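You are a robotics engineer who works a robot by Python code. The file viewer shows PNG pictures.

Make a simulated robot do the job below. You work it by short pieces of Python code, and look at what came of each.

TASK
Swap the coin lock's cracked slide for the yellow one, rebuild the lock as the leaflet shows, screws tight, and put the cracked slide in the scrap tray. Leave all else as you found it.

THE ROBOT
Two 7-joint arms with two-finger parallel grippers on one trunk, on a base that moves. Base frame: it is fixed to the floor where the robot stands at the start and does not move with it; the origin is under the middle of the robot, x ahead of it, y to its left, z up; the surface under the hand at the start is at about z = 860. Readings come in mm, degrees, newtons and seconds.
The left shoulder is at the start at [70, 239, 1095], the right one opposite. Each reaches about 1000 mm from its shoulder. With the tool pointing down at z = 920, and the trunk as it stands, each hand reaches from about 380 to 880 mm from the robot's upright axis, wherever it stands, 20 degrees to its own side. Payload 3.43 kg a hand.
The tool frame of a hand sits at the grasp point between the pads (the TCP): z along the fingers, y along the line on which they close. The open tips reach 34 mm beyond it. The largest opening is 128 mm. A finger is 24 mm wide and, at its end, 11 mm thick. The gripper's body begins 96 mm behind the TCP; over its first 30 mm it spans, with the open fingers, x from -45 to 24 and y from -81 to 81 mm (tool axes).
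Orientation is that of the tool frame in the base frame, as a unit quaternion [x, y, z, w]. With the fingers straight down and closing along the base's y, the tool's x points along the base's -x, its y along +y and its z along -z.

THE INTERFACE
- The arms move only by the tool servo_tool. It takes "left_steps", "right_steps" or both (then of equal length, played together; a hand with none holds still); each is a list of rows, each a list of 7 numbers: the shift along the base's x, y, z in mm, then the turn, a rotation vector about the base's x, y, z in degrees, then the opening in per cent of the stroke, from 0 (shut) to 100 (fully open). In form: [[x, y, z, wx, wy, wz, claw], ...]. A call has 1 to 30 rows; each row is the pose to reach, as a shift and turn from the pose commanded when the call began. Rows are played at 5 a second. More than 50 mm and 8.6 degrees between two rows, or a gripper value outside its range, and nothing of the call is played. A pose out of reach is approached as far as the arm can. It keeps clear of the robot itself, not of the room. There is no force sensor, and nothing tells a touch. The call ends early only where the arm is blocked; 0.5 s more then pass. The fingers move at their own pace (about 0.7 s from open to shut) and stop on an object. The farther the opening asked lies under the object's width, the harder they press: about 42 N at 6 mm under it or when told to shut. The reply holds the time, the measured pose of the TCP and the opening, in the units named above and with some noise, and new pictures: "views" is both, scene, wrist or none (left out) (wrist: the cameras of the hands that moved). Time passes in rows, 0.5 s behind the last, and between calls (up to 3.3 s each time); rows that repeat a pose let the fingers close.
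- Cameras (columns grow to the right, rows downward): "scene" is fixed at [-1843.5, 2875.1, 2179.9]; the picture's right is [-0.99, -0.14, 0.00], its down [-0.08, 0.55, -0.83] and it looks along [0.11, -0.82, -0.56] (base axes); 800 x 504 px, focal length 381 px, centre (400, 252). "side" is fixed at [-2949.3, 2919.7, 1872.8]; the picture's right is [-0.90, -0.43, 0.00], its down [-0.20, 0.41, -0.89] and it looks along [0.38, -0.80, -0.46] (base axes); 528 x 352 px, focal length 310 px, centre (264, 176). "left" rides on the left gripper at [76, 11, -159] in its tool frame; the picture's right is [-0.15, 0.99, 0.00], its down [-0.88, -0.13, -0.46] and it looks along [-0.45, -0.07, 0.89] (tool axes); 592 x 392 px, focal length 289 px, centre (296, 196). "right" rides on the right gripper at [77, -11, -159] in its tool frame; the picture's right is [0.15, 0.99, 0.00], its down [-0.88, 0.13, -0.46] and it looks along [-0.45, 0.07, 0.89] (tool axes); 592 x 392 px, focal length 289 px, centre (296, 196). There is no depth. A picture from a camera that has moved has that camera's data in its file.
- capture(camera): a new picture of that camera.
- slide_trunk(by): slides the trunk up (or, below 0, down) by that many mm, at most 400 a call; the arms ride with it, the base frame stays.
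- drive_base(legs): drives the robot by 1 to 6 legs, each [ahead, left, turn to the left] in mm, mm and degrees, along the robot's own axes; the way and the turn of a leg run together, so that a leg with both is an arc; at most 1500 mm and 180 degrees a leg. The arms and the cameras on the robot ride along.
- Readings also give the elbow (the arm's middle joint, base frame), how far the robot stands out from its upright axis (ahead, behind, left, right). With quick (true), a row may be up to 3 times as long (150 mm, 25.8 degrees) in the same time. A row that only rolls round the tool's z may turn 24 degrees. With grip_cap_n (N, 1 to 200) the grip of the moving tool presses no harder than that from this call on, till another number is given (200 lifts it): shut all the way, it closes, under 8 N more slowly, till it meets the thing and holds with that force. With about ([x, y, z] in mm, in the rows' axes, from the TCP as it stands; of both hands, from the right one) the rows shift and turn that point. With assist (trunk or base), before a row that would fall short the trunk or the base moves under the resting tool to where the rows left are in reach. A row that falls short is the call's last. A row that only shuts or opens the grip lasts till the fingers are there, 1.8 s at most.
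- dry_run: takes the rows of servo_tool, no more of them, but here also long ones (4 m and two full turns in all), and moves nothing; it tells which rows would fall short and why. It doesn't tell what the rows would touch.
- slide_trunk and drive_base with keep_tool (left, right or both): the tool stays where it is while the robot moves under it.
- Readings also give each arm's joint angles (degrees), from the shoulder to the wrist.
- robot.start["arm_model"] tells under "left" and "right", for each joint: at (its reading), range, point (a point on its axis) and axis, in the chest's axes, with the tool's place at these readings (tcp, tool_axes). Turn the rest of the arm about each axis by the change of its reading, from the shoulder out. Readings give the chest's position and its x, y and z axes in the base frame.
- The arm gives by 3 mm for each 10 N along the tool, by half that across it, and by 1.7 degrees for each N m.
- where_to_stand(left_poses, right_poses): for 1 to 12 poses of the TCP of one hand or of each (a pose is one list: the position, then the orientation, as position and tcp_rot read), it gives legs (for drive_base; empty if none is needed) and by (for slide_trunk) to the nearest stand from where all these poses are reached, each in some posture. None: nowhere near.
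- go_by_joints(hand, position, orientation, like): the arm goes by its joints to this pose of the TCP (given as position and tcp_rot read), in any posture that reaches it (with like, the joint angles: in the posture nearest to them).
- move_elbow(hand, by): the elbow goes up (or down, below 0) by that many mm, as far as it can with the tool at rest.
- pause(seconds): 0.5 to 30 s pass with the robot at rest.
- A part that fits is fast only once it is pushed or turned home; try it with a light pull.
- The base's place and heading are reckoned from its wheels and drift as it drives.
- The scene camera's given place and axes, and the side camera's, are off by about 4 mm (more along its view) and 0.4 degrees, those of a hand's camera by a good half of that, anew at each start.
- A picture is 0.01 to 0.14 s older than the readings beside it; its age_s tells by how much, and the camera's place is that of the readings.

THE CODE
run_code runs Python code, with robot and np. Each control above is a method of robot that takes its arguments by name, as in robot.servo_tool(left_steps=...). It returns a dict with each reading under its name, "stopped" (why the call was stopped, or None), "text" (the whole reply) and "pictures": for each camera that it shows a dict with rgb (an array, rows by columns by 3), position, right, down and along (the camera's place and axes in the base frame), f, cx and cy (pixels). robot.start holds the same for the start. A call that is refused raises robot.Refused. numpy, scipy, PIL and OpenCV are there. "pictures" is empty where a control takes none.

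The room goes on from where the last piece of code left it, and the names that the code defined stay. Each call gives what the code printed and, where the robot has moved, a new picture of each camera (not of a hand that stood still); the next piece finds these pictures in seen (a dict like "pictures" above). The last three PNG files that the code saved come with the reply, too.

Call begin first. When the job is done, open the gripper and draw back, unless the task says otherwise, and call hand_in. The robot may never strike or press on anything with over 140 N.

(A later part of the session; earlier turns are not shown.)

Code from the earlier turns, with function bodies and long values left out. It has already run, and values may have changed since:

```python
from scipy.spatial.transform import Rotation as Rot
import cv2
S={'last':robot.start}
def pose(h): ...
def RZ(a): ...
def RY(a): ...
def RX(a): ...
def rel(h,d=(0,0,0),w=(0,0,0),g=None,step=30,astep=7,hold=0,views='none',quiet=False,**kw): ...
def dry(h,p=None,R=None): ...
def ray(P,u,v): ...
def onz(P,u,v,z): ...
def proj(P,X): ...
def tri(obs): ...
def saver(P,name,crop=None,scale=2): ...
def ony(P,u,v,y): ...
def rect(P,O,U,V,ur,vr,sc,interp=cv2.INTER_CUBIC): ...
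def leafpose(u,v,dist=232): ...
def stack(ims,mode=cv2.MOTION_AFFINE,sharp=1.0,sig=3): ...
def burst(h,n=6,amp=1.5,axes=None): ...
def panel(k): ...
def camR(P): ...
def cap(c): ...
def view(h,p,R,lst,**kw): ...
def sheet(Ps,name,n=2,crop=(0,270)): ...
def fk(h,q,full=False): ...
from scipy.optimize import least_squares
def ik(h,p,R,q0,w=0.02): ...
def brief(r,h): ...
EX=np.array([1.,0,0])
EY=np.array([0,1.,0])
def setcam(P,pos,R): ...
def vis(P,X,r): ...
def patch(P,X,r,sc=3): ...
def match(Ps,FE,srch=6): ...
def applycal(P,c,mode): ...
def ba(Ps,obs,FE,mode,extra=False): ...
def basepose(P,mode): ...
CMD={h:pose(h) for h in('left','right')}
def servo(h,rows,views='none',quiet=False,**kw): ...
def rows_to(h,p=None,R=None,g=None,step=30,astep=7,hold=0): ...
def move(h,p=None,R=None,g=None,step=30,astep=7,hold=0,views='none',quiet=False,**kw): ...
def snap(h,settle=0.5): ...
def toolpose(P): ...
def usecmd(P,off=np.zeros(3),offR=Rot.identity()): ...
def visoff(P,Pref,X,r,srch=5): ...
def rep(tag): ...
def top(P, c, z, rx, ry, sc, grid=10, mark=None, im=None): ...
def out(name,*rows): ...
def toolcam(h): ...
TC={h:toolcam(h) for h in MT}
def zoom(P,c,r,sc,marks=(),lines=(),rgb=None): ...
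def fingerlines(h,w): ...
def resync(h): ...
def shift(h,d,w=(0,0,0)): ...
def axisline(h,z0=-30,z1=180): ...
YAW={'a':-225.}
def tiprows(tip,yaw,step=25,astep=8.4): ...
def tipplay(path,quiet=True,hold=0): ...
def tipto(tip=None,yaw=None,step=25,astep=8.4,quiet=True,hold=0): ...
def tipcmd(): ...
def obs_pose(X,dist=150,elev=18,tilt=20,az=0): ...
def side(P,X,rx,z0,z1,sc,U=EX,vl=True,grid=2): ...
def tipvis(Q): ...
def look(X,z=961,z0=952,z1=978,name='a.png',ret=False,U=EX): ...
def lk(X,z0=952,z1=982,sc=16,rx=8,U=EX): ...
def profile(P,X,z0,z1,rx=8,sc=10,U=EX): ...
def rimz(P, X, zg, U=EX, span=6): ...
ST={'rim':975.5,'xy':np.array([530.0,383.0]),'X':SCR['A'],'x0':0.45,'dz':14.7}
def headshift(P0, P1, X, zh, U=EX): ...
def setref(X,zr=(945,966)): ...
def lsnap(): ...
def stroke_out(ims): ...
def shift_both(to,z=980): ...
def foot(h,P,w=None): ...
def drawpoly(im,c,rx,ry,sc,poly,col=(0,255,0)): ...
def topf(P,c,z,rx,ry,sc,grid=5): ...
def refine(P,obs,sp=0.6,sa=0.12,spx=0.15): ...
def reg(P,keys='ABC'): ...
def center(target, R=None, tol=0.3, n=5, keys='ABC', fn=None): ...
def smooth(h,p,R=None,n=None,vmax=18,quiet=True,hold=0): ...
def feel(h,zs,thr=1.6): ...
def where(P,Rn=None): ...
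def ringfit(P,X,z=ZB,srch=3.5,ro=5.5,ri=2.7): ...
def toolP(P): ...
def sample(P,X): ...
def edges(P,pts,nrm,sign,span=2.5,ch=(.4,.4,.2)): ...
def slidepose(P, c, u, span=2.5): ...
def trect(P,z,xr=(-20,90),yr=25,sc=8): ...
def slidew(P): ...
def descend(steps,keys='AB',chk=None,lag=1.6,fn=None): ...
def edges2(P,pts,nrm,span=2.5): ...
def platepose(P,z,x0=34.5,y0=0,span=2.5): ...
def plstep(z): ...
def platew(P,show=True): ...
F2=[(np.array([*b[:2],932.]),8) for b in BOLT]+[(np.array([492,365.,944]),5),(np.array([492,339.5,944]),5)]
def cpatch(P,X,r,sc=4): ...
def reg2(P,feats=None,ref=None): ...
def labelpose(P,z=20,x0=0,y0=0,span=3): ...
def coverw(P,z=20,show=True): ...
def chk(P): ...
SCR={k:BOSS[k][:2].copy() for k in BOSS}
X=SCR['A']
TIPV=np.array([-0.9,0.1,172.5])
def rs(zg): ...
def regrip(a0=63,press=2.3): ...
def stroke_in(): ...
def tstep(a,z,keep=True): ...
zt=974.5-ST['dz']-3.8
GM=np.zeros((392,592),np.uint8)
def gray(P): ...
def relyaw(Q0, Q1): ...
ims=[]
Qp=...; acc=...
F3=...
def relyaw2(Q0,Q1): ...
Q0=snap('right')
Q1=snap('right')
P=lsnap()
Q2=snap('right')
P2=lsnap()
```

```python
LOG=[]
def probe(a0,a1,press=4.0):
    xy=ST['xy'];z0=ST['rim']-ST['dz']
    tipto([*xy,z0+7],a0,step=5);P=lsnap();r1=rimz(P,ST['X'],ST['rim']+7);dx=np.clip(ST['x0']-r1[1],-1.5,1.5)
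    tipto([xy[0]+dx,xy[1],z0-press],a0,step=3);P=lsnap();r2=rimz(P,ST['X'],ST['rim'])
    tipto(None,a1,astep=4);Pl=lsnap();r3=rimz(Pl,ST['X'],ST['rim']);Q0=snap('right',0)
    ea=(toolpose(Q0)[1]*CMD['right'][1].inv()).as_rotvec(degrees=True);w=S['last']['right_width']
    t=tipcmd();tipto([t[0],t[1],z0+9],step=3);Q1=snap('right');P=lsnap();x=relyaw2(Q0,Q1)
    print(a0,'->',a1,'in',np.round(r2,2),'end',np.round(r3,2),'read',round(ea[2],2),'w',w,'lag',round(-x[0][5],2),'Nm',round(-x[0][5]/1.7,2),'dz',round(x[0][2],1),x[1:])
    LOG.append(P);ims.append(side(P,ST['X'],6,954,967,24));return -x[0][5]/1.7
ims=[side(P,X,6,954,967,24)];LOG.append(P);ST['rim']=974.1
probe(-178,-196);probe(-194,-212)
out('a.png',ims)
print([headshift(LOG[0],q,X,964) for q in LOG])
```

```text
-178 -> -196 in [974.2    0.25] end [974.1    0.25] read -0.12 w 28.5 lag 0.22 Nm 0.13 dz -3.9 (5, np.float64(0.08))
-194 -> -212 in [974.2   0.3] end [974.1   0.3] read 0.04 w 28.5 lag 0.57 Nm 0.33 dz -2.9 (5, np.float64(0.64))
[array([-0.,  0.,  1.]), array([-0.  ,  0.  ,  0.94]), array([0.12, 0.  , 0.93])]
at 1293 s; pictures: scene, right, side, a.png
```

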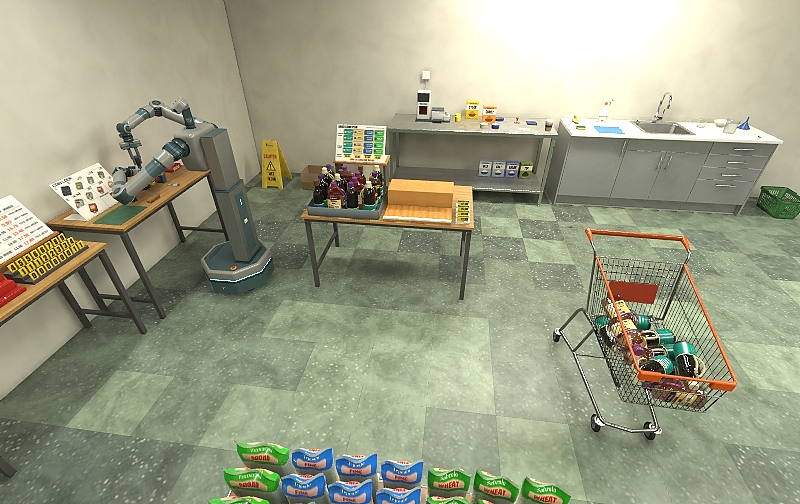

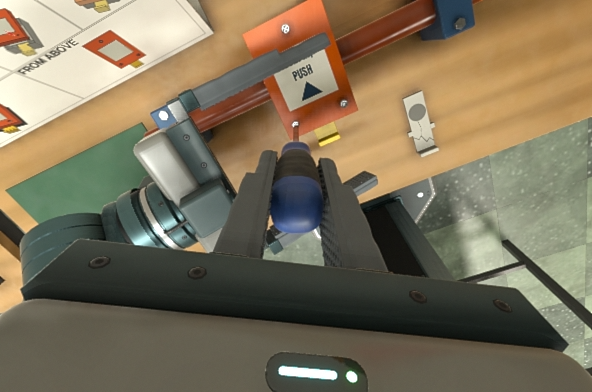

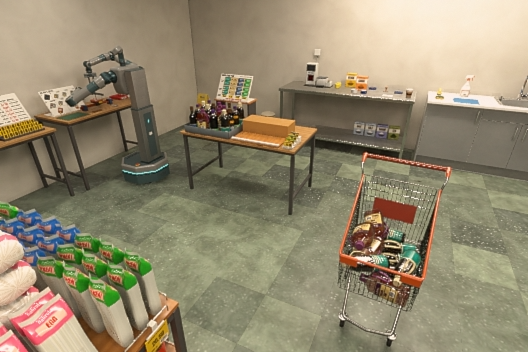

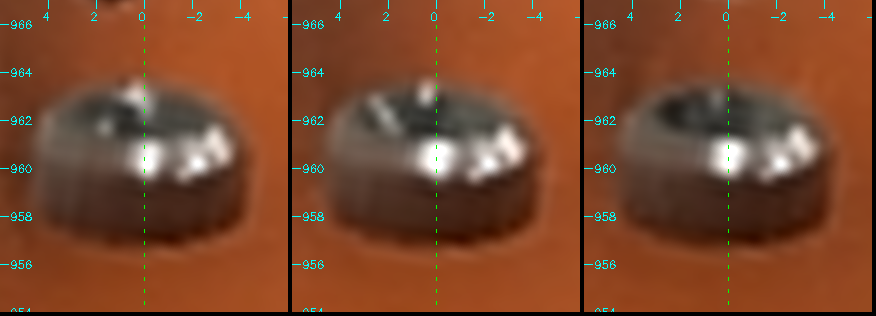

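```python
def relyaw2(Q0,Q1):
    A=usecmd(dict(Q0));obs=[];srch=5;B=usecmd(dict(Q1))
    for Xf,r in F3:
        u,v=proj(A,Xf)
        if not(12<u<580 and 12<v<380) or GM[int(v),int(u)]==0: continue
        c=cv2.matchTemplate(cpatch(B,Xf,r+srch),cpatch(A,Xf,r),cv2.TM_CCOEFF_NORMED);_,mx,_,(a,b)=cv2.minMaxLoc(c)
        if mx<0.9 or not(0<a<c.shape[1]-1 and 0<b<c.shape[0]-1): continue
        da=0.5*(c[b,a-1]-c[b,a+1])/(c[b,a-1]-2*c[b,a]+c[b,a+1]);db=0.5*(c[b-1,a]-c[b+1,a])/(c[b-1,a]-2*c[b,a]+c[b+1,a])
        obs.append((Xf,proj(B,Xf+EX*((a+da)/4-srch)-EY*((b+db)/4-srch))))
    def fit(o):
        B=usecmd(dict(Q1));x=refine(B,o,sp=3,sa=0.6,spx=0.08)
        return x,len(o),float(np.round(np.sqrt(np.mean([(proj(B,Xf)-uv)**2 for Xf,uv in o])),2))
    r=fit(obs)
    while r[2]>0.15 and len(obs)>4:
        k=int(np.argmin([fit(obs[:i]+obs[i+1:])[2] for i in range(len(obs))]));obs=obs[:k]+obs[k+1:];r=fit(obs)
    return r
ims=[side(LOG[-1],X,6,954,967,24)]
probe(-122,-175,7.5);probe(-170,-190,7.5)
out('a.png',ims)
print([headshift(LOG[0],q,X,964) for q in LOG])
```

```text
right t 1297.5 cmd [ 529.89  383.05 1124.3 ] err [1.31 1.15 8.  ] [-0.3  -0.17 -0.  ] w 28.5 J [105.1, 6.3, -95.2, 96.2, -75.7, 85.2, 30.8]   <<<<<
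right t 1301.4 cmd [ 530.29  382.56 1124.3 ] err [0.61 1.34 7.4 ] [-0.33 -0.36  0.96] w 28.5 J [108.7, 5.8, -99.5, 96.2, -72.6, 81.2, 81.7]   <<<<<
-122 -> -175 in [974.     0.15] end [974.1    0.35] read 0.49 w 28.5 lag 0.71 Nm 0.42 dz -6.6 (4, 0.08)
right t 1307.3 cmd [ 530.02  382.62 1124.3 ] err [ 1.78 -0.52  7.7 ] [-0.2  -0.36 -0.13] w 28.5 J [108.3, 6.2, -99.0, 96.6, -73.2, 81.4, 78.0]   <<<<<
right t 1309.4 cmd [ 530.06  382.38 1124.3 ] err [0.24 1.82 7.7 ] [-0.61 -0.41  3.35] w 29.2 J [109.4, 5.6, -100.4, 96.3, -72.0, 80.4, 94.0]   <<<<<
right t 1311.4 cmd [ 530.06  382.38 1140.8 ] err [ 0.84  1.42 -8.7 ] [-0.21  0.25  1.74] w 29.2 J [109.6, 6.1, -100.2, 96.9, -71.5, 80.2, 95.8]   <<<<<
-170 -> -190 in [974.1   0.9] end [974.1   0.2] read 2.93 w 29.2 lag -0.02 Nm -0.01 dz -0.1 (1, 0.0)
[array([-0.,  0.,  1.]), array([-0.  ,  0.  ,  0.94]), array([0.12, 0.  , 0.93]), array([0.12, 0.  , 0.96]), array([-0.12,  0.  ,  0.77])]
at 1313 s; pictures: scene, right, side, a.png
```

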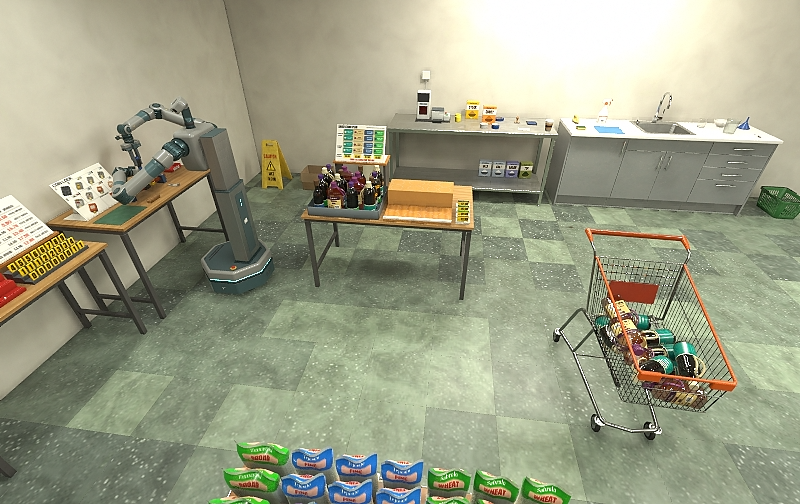

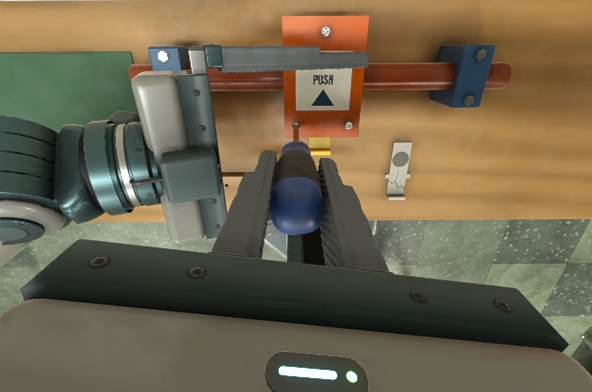

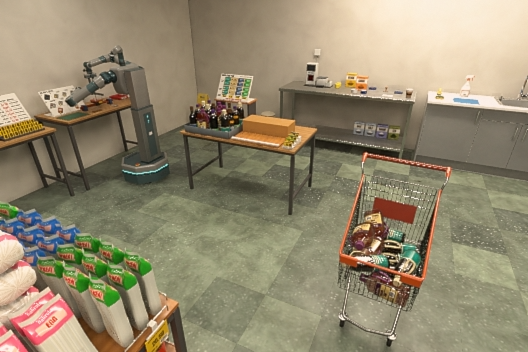

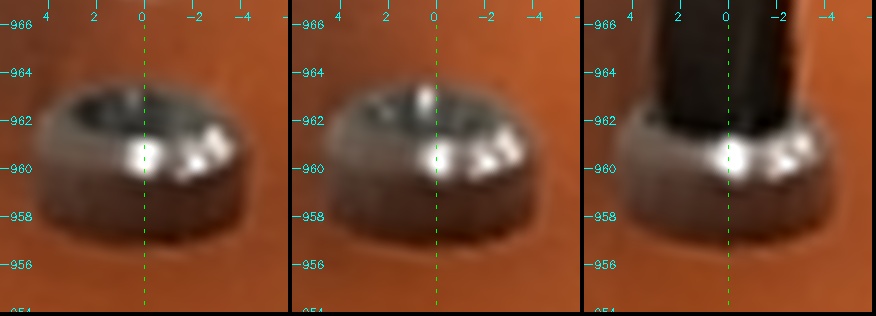

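```python
t=tipcmd()
tipto([t[0],t[1],958.5],-190,step=4,quiet=False)
for a in(-187,-184,-182,-180,-178):
    tipto(None,a);Q=snap('right');ea=(toolpose(Q)[1]*CMD['right'][1].inv()).as_rotvec(degrees=True);print(a,ea,Q['w'])
    if ea[2]<0.15: break
tipto([t[0],t[1],963],None,step=2,quiet=False)
tipto([t[0],t[1],969],None,step=2,quiet=False)
P=lsnap();Q=snap('right')
out('a.png',[side(P,X,11,952,985,18),zoom(Q,(296,170),(45,65),5),zoom(Q1,(296,170),(45,65),5)])
```

```text
right t 1313.4 cmd [ 530.06  382.38 1131.  ] err [0.94 1.62 2.3 ] [-0.46  0.04  1.17] w 29.6 J [109.5, 5.8, -100.4, 96.5, -71.6, 80.3, 96.2]   
-187 [-0.44  0.17 -1.16] 29.6
right t 1315.6 cmd [ 530.06  382.41 1135.5 ] err [0.24 0.29 1.5 ] [-0.37 -0.44 -0.45] w 29.6 J [109.8, 5.8, -100.1, 96.5, -71.6, 80.6, 95.2]   
right t 1316.6 cmd [ 530.06  382.41 1141.5 ] err [1.94 2.09 0.6 ] [-0.23  0.01 -0.22] w 29.6 J [110.0, 6.0, -99.6, 96.1, -71.1, 81.0, 94.3]
at 1318 s; pictures: scene, right, side, a.png
```

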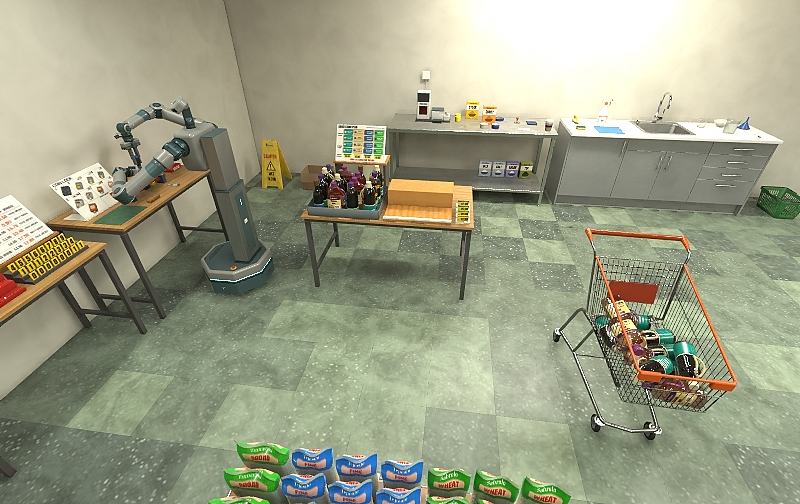

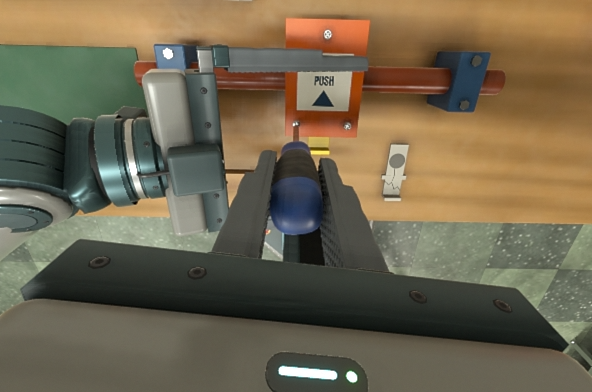

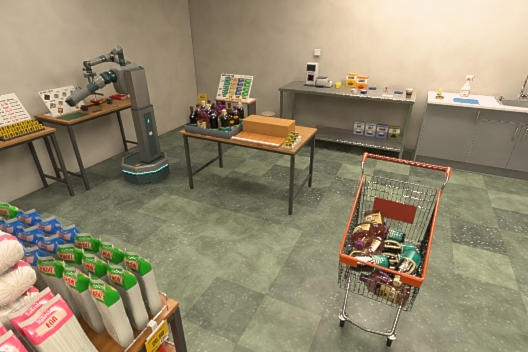

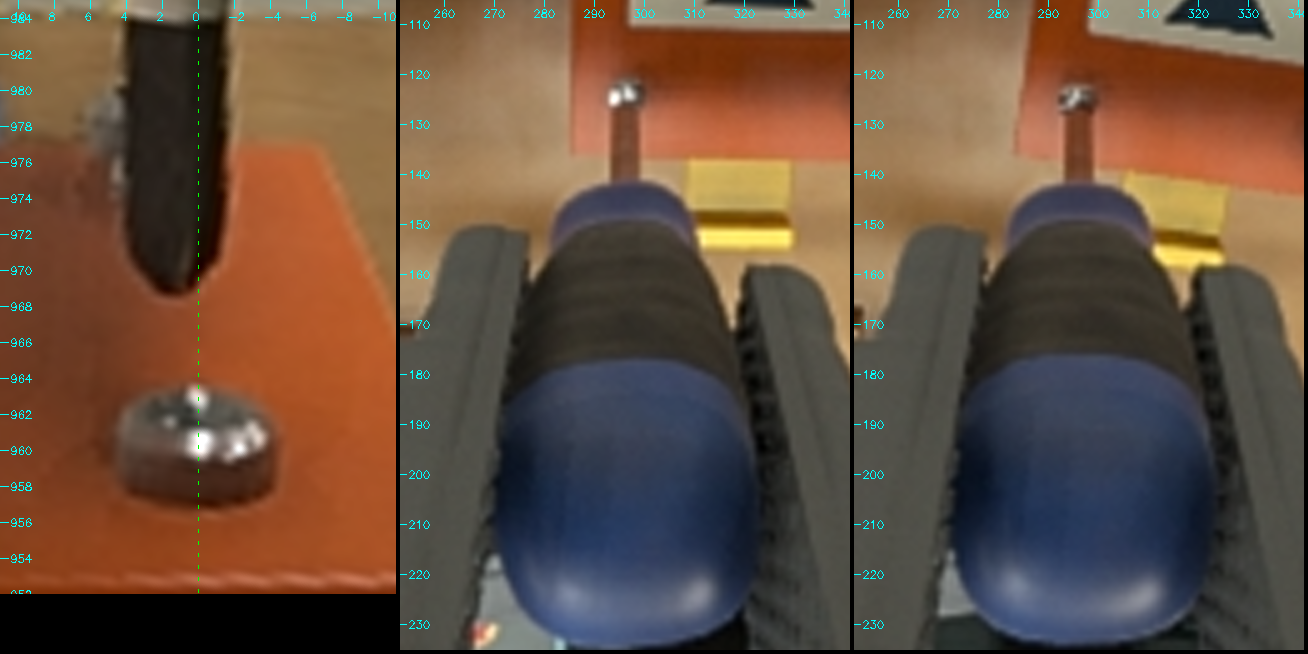

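```python
tipto([t[0],t[1],985],None,step=6)
X=SCR['B']
tipto([529.8,322.3,985],55)
p,R=obs_pose([*X,961],160,20,20);move('left',p,R,step=15)
Q=snap('right');im0=zoom(Q,(296,135),(16,22),12,marks=[proj(TC['right'],TIPV)])
tipto([529.8,322.3,969.5],55,step=6,quiet=False)
a=look(X,z=965.3,z0=955,z1=990,ret=True)
out('a.png',a+[im0])
```

```text
left t 1327.7 cmd [ 530.3   296.94 1032.5 ] err [-0.7  -0.34  1.2 ] [-0.01 -0.16 -0.09] w 127.7 J [47.6, 39.7, -59.3, 112.7, 102.8, -42.8, -44.6]   
right t 1329.2 cmd [ 529.48  321.67 1142.  ] err [0.72 1.53 0.7 ] [-0.37  0.46 -0.33] w 29.7 J [95.2, 14.1, -81.4, 103.0, -82.7, 98.7, -144.7]   
tipcmd [529.8 322.3 969.5] tipvis [529.17 322.82 970.22] yaw 55.0
at 1330 s; pictures: scene, right, left, side, a.png
```

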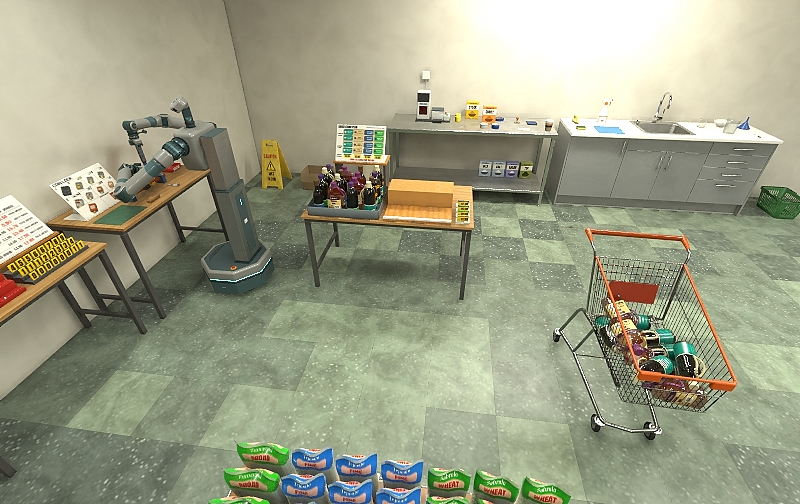

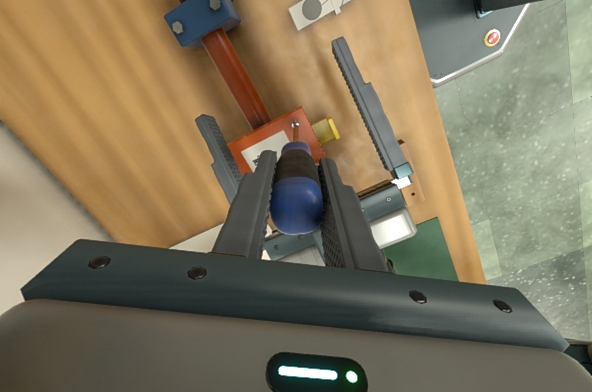

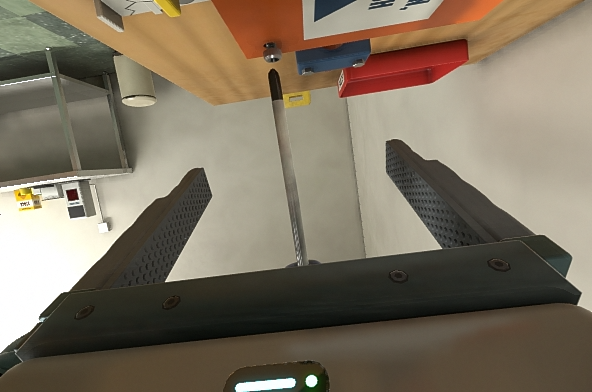

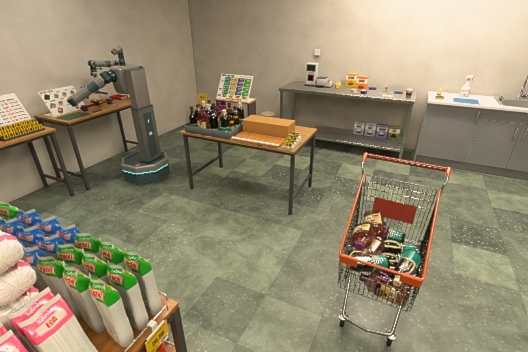

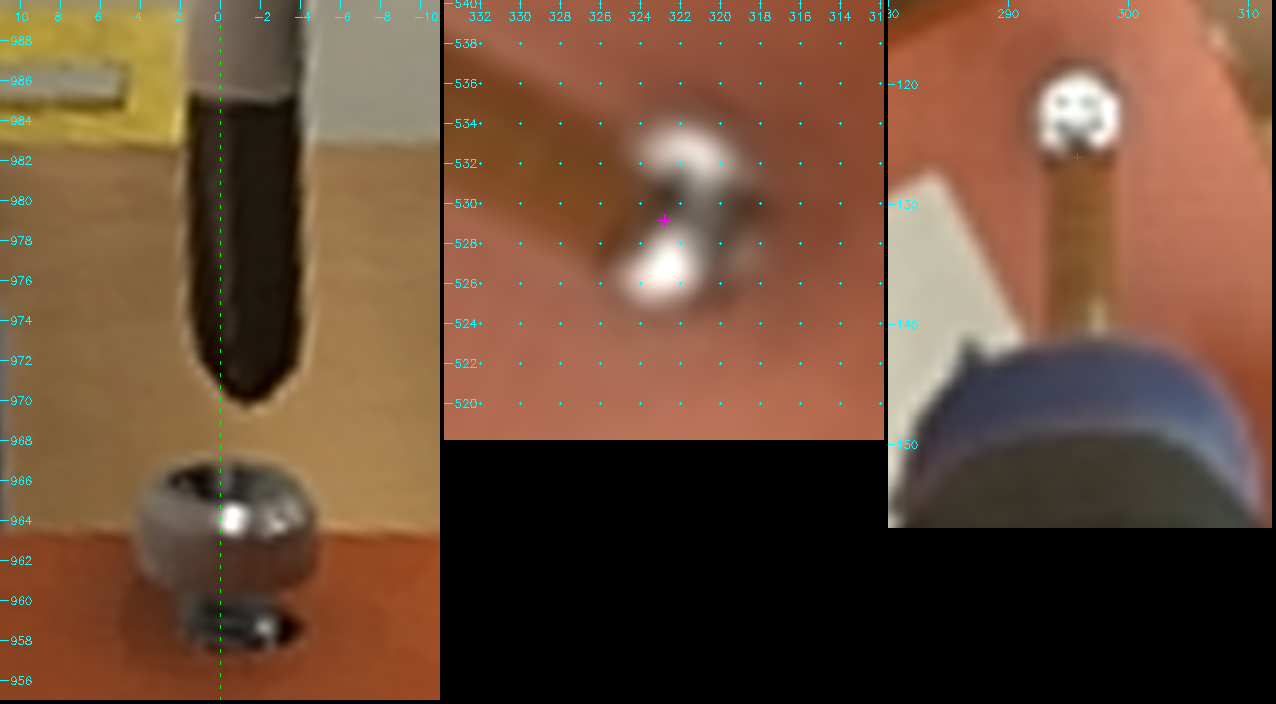

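```python
setref(X);ims=[]
tipto([530.5,321.5,960.5],50,step=3,quiet=False);r0=rs(977);print(r0)
tipto([530.2,322.0,960.2],-40,quiet=False);print(rs(977))
tipto([530.0,322.4,959.8],-210,quiet=False);r1=rs(977);print(r1)
ST.update(rim=r1[0],x0=r1[1],X=X,xy=np.array([530.1,322.2]),dz=15.0)
if 0.3<r0[0]-r1[0]<2:
    for i in range(3):
        if not stroke_in(): break
out('a.png',ims)
```

```text
right t 1331.4 cmd [ 530.13  320.9  1133.  ] err [0.87 0.9  3.1 ] [0.06 0.15 0.05] w 29.7 J [94.6, 14.5, -81.8, 103.4, -83.5, 97.8, -140.3]   
[977.7  -0.3]
right t 1334.5 cmd [ 529.6   322.37 1132.7 ] err [-0.2   0.73  3.1 ] [-0.04 -0.11 -0.24] w 29.7 J [97.0, 14.6, -85.6, 103.7, -82.2, 94.4, -50.1]   
[977.6  -0.5]
right t 1340.0 cmd [ 530.66  322.14 1132.3 ] err [0.54 1.96 1.8 ] [-0.27  0.31 -0.13] w 29.7 J [105.8, 14.2, -96.2, 103.0, -75.5, 84.7, 117.5]   
[977.2  -0.4]
rewound [983.9  -0.5] in [977.1  -0.2] end [976.6  -0.4] [1.04 0.76 3.4 ] 29.4
rewound [982.8   -0.05] in [976.6  -0.5] end [976.   -0.3] [ 1.64 -0.14  2.7 ] 29.3
rewound [983.1   -0.85] in [975.9   -0.15] end [975.4  -0.4] [1.34 1.76 3.1 ] 29.2
at 1397 s; pictures: scene, right, side, a.png
```

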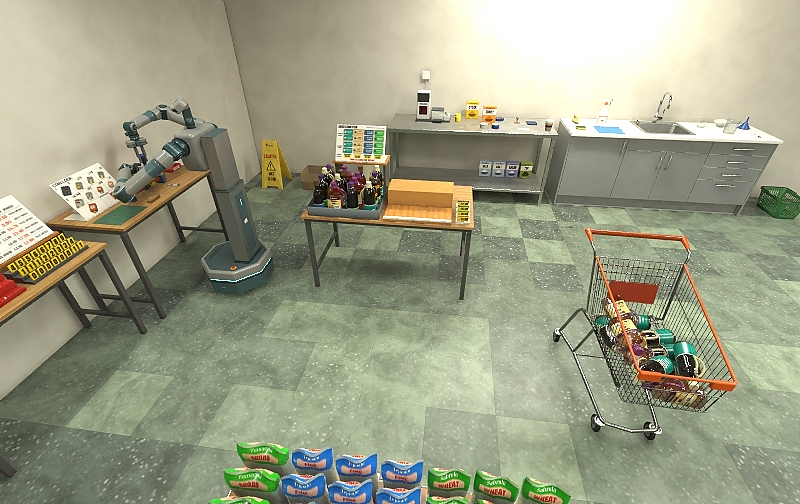

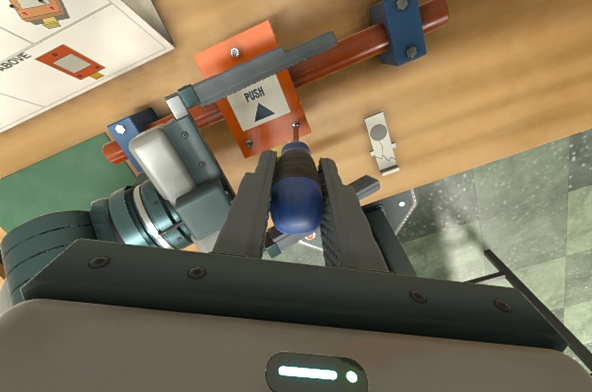

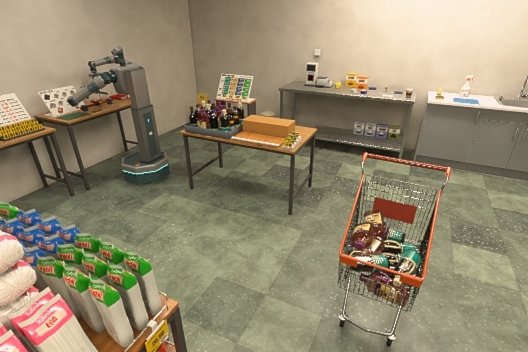

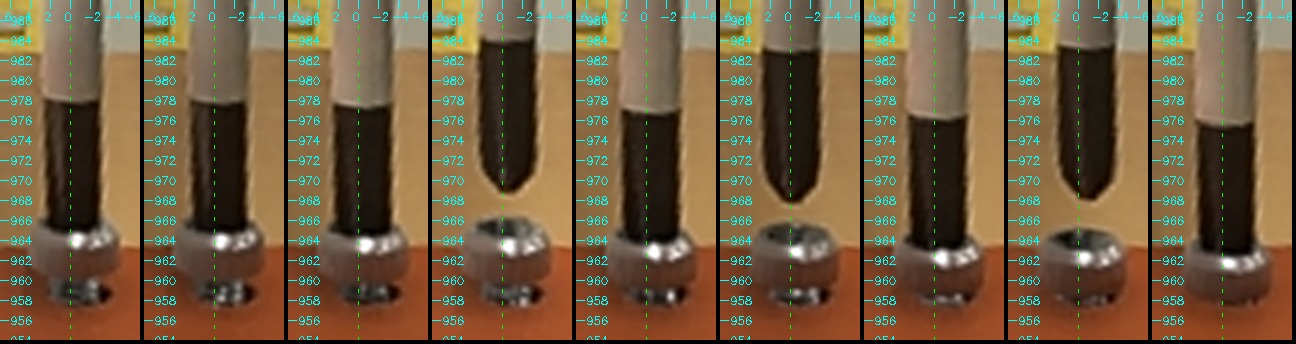

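```python
ims=[]
print(stroke_in())
def lagnow():
    Q=snap('right');return (toolpose(Q)[1]*CMD['right'][1].inv()).as_rotvec(degrees=True)[2]+0.15,Q['w']
def quietservo():
    import io,contextlib
    return contextlib.redirect_stdout(io.StringIO())
def finish(a0=63,amin=-235,press=6.5,want=1.1,step=6):
    with quietservo(): r2=regrip(a0,press)
    print('in',np.round(r2,2));a=a0;log=[]
    z=tipcmd()[2]
    with quietservo(): tipto([*ST['xy'],z],a0)
    done=False;lag=0
    while a>amin:
        a-=step if lag<0.45 else 2.5
        with quietservo(): r=tipto(None,a)
        lag,w=lagnow();log.append((a,round(lag,2),w))
        if r['stopped']: print(r['stopped']);break
        if lag>want: done=True;break
    print(log)
    P=lsnap();q=rimz(P,ST['X'],ST['rim']);print('rim',np.round(q,2));ims.append(side(P,ST['X'],7,954,988,10));ST['rim']=q[0]
    # unwind to no torque, ease off, lift
    with quietservo():
        for i in range(4):
            if lag<0.25: break
            a+=max(0.6,lag*0.9);tipto(None,a);lag,w=lagnow();log.append((a,round(lag,2),w))
    print('unwound',log[-4:])
    t=tipcmd();zt=ST['rim']-ST['dz']
    tipto([t[0],t[1],zt+2.5],step=2,quiet=False)
    return done,a
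print(finish())
out('a.png',ims)
```

```text
rewound [982.3  -0.4] in [975.4   -0.15] end [974.7  -0.4] [0.34 0.26 2.1 ] 29.0
True
in [974.7  -0.4]
[(57, np.float64(-0.18), 29.0), (51, np.float64(0.21), 29.0), (45, np.float64(-0.01), 29.0), (39, np.float64(0.17), 29.0), (33, np.float64(-0.01), 29.0), (27, np.float64(-0.08), 29.0), (21, np.float64(0.24), 29.0), (15, np.float64(0.05), 29.0), (9, np.float64(0.04), 29.0), (3, np.float64(0.27), 28.9), (-3, np.float64(0.0), 28.9), (-9, np.float64(0.05), 28.9), (-15, np.float64(0.13), 28.9), (-21, np.float64(-0.08), 28.9), (-27, np.float64(0.22), 28.9), (-33, np.float64(-0.1), 28.9), (-39, np.float64(0.22), 28.9), (-45, np.float64(-0.04), 28.9), (-51, np.float64(-0.11), 28.9), (-57, np.float64(0.19), 28.9), (-63, np.float64(0.03), 28.9), (-69, np.float64(0.23), 28.9), (-75, np.float64(-0.1), 28.9), (-81, np.float64(0.05), 28.9), (-87, np.float64(-0.06), 28.9), (-93, np.float64(0.47), 28.9), (-95.5, np.float64(0.26), 28.9), (-101.5, np.float64(0.2), 28.9), (-107.5, np.float64(0.23), 28.9), (-113.5, np.float64(0.0), 28.9), (-119.5, np.float64(0.08), 28.9), (-125.5, np.float64(0.45), 28.9), (-131.5, np.float64(0.22), 28.9), (-137.5, np.float64(0.11), 28.9), (-143.5, np.float64(0.15), 28.9), (-149.5, np.float64(0.1), 28.9), (-155.5, np.float64(0.15), 28.9), (-161.5, np.float64(0.2), 28.9), (-167.5, np.float64(0.19), 28.9), (-173.5, np.float64(0.2), 28.9), (-179.5, np.float64(0.02), 28.9), (-185.5, np.float64(0.17), 28.8), (-191.5, np.float64(0.31), 28.8), (-197.5, np.float64(0.3), 28.8), (-203.5, np.float64(0.06), 28.8), (-209.5, np.float64(0.33), 28.8), (-215.5, np.float64(0.41), 28.8), (-221.5, np.float64(0.37), 28.8), (-227.5, np.float64(0.22), 28.8), (-233.5, np.float64(0.42), 28.8), (-239.5, np.float64(0.75), 28.8)]
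rim [974.4  -0.5]
unwound [(-227.5, np.float64(0.22), 28.8), (-233.5, np.float64(0.42), 28.8), (-239.5, np.float64(0.75), 28.8), (np.float64(-238.822120732117), np.float64(0.18), 28.8)]
right t 1494.8 cmd [ 530.55  321.65 1134.4 ] err [-0.15  0.05  1.2 ] [-0.5   0.28  0.  ] w 28.8 J [111.0, 13.6, -101.7, 102.8, -71.2, 80.0, 144.3]   
(False, np.float64(-238.822120732117))
at 1495 s; pictures: scene, right, side, a.png
```

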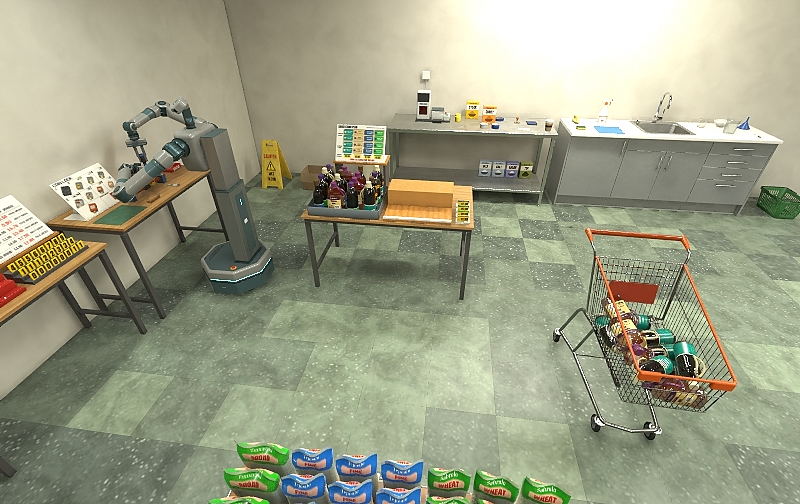

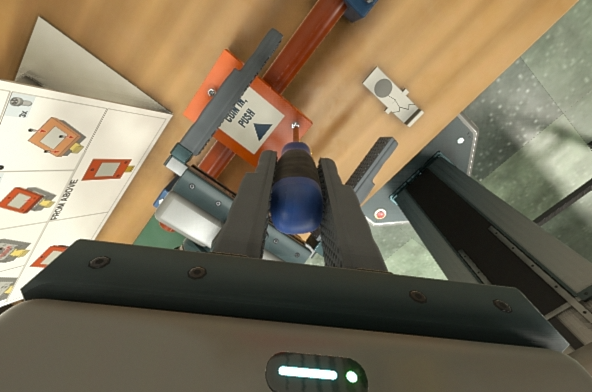

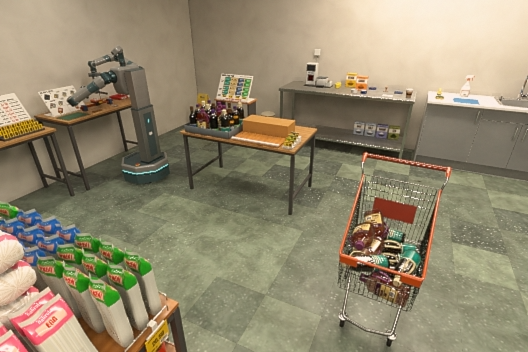

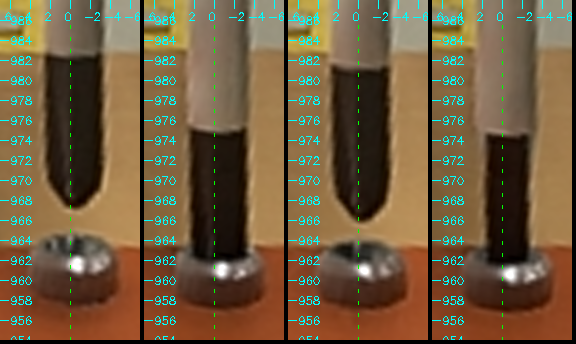

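```python
def lagnow():
    Q=snap('right');return float((toolpose(Q)[1]*CMD['right'][1].inv()).as_rotvec(degrees=True)[2]+0.15),Q['w']
ims=[]
print(finish(a0=33,amin=-120,step=4,want=1.3))
out('a.png',ims)
```

```text
in [974.3  -0.6]
[(29, 0.58, 28.8), (26.5, 0.67, 28.8), (24.0, 0.61, 28.8), (21.5, 0.3, 28.8), (17.5, 0.73, 28.8), (15.0, 0.28, 28.8), (11.0, 0.65, 28.8), (8.5, 0.94, 28.8), (6.0, 0.67, 28.8), (3.5, 0.74, 28.8), (1.0, 0.81, 28.8), (-1.5, 0.57, 28.8), (-4.0, 0.85, 28.8), (-6.5, 0.65, 28.8), (-9.0, 0.81, 28.8), (-11.5, 0.85, 28.8), (-14.0, 0.74, 28.8), (-16.5, 1.99, 28.8)]
rim [974.3   -0.55]
unwound [(-16.5, 1.99, 28.8), (-14.70898518413573, 0.6, 28.8), (-14.108985184135731, 0.46, 28.8), (-13.508985184135732, -0.02, 28.8)]
right t 1532.6 cmd [ 529.4   322.27 1134.3 ] err [ 1.2  -0.87 -2.6 ] [ 0.05  0.46 -0.04] w 28.8 J [97.5, 14.7, -84.4, 103.3, -81.0, 95.4, -76.9]   
(True, -13.508985184135732)
at 1533 s; pictures: scene, right, side, a.png
```

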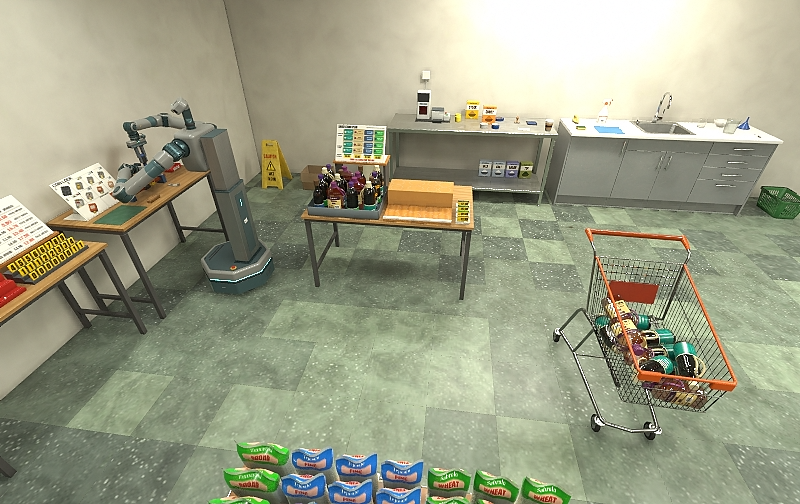

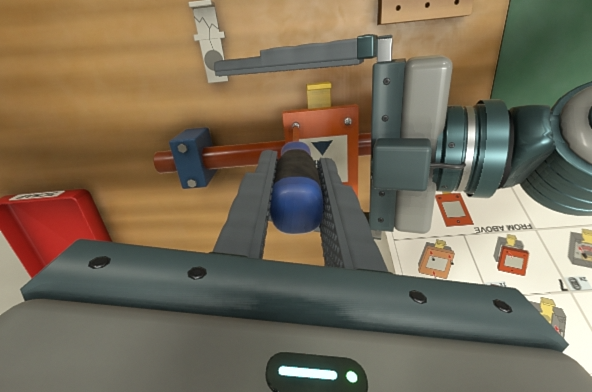

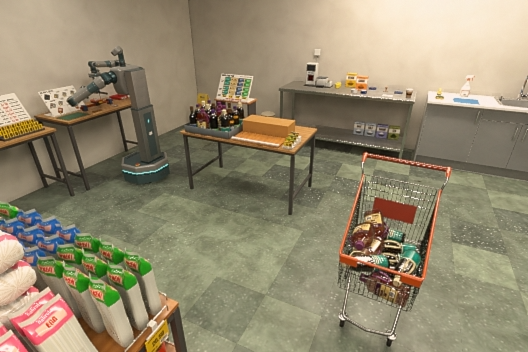

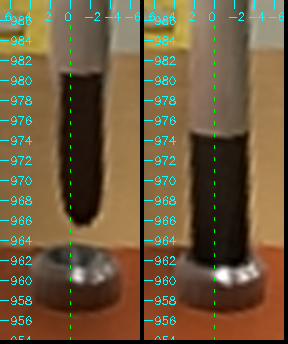

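```python
def unstick():
    t=tipcmd();zt=ST['rim']-ST['dz']
    for i in range(6):
        P=lsnap();q=rimz(P,ST['X'],ST['rim']+1);lag,w=lagnow();print('yaw',round(YAW['a'],1),'rim',np.round(q,2),'lag',round(lag,2),w)
        if q[0]>ST['rim']+1.0: return True
        tipto(None,YAW['a']+(0.6 if lag>-0.3 else -0.6))
    return False
print(unstick())
```

```text
yaw -13.5 rim [978.4  -0.1] lag -0.02 28.8
True
at 1534 s; pictures: scene, right, side
```

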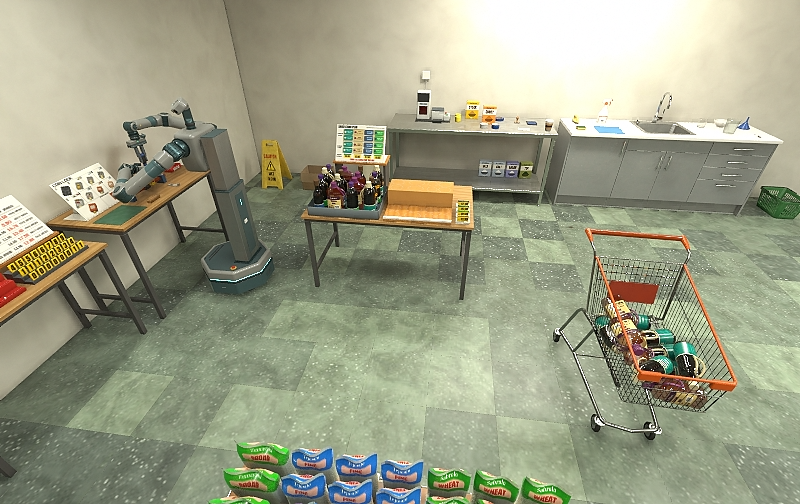

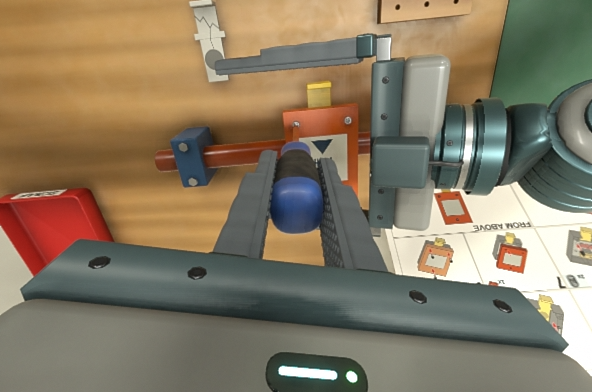

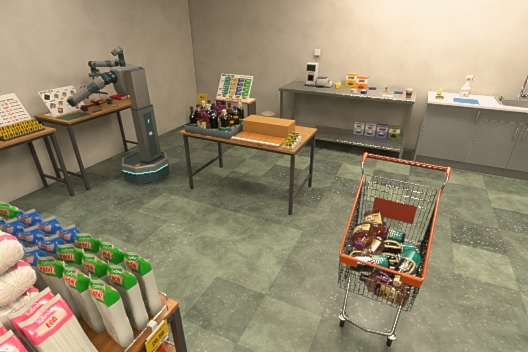

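```python
shift_both(SCR['C'],z=982)
X=SCR['C']
tipto([624.4,352.0,982],55)
tipto([624.4,352.0,969.5],55,step=6,quiet=False)
look(X,z=965.3,z0=955,z1=990)
```

```text
left t 1541.0 cmd [ 624.15  326.39 1032.5 ] err [-0.35 -1.99  0.3 ] [-0.01 -0.16 -0.09] w 127.7 J [51.8, 35.3, -55.0, 94.5, 113.9, -53.1, -58.1]   
right t 1544.4 cmd [ 624.08  351.37 1142.  ] err [1.72 0.43 0.1 ] [-0.26  0.25 -0.23] w 28.8 J [95.8, 7.3, -82.6, 80.6, -85.6, 99.1, -160.7]   
tipcmd [624.4 352.  969.5] tipvis [624.6  352.54 970.08] yaw 55.0
at 1545 s; pictures: scene, right, left, side, a.png
```

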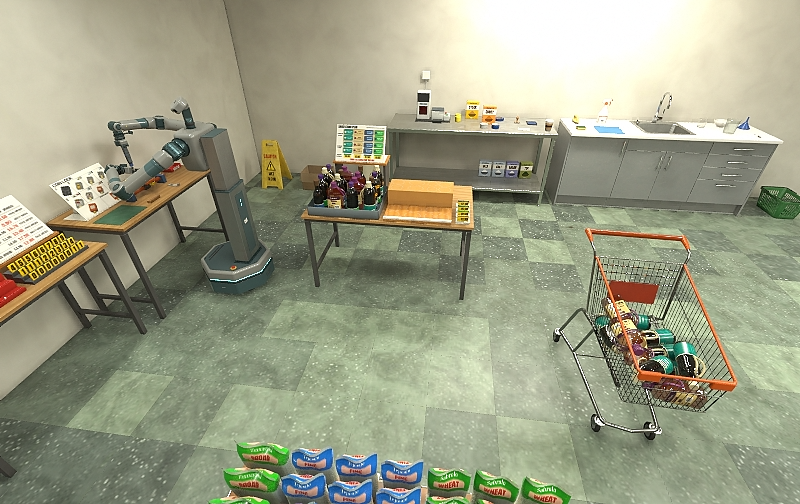

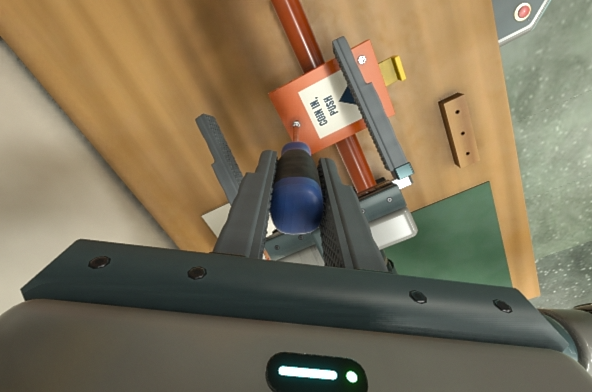

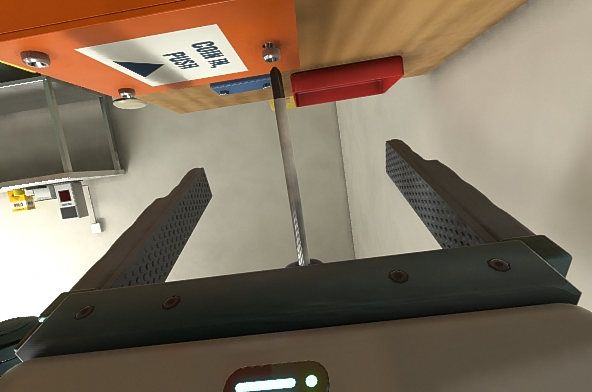

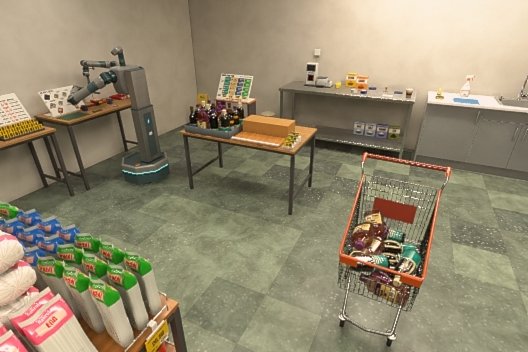

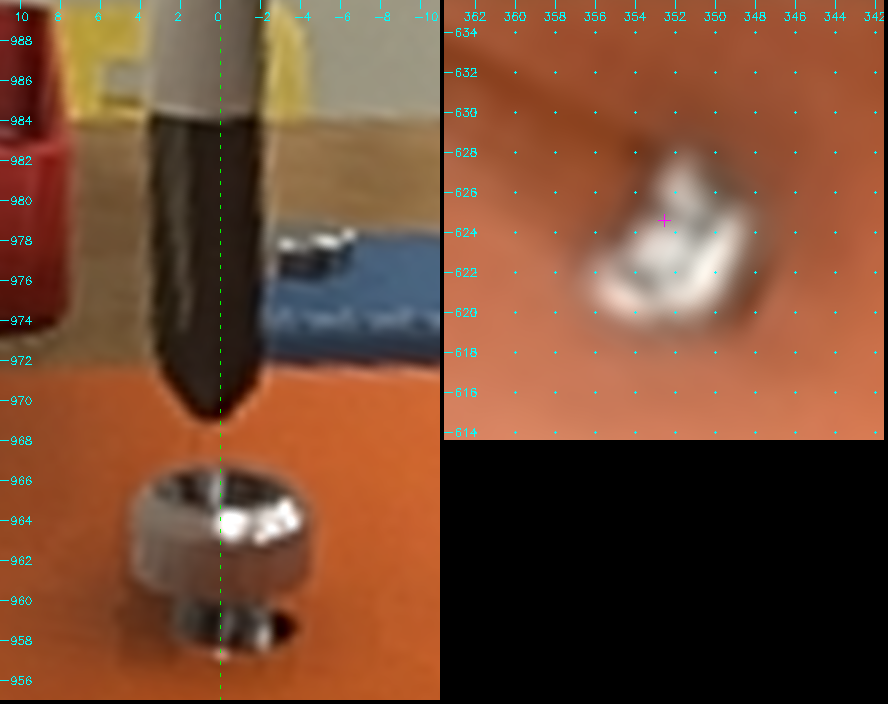

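```python
setref(X);ims=[]
tipto([623.8,351.5,960.5],55,step=3,quiet=False);r0=rs(977);print(r0)
tipto([623.9,351.8,960.2],-40,quiet=False);print(rs(977))
tipto([623.9,352.0,959.8],-210,quiet=False);r1=rs(977);print(r1)
ST.update(rim=r1[0],x0=r1[1],X=X,xy=np.array([623.9,351.8]),dz=14.8)
if 0.3<r0[0]-r1[0]<2:
    for i in range(4):
        if not stroke_in(): break
out('a.png',ims)
```

```text
right t 1546.4 cmd [ 623.48  350.87 1133.  ] err [1.02 0.13 2.9 ] [ 0.05  0.15 -0.23] w 28.8 J [95.3, 7.6, -82.8, 81.2, -85.9, 98.5, -160.5]   
[978.5   -0.05]
right t 1549.8 cmd [ 623.3   352.17 1132.7 ] err [0.6  0.83 2.3 ] [0.12 0.32 0.01] w 28.8 J [96.4, 7.7, -84.7, 81.1, -84.5, 96.8, -65.9]   
[977.3  -0.1]
right t 1555.0 cmd [ 624.56  351.74 1132.3 ] err [-0.36 -1.04  2.3 ] [-0.08  0.14  0.09] w 28.8 J [102.3, 7.6, -93.3, 80.8, -77.8, 90.4, 102.9]   
[976.8   -0.05]
rewound [983.2    0.65] in [976.9   -0.15] end [976.3   -0.05] [-0.46  0.86  2.5 ] 28.6
rewound [982.5   0.2] in [976.2   -0.05] end [975.7   -0.05] [1.04 0.96 2.1 ] 28.6
rewound [982.4  -0.4] in [975.7   -0.05] end [975.1   -0.05] [ 0.34 -0.84  2.4 ] 28.6
rewound [981.5   0.6] in [975.1  -0.2] end [974.5   -0.05] [ 0.64 -0.84  2.4 ] 28.6
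at 1631 s; pictures: scene, right, side, a.png
```

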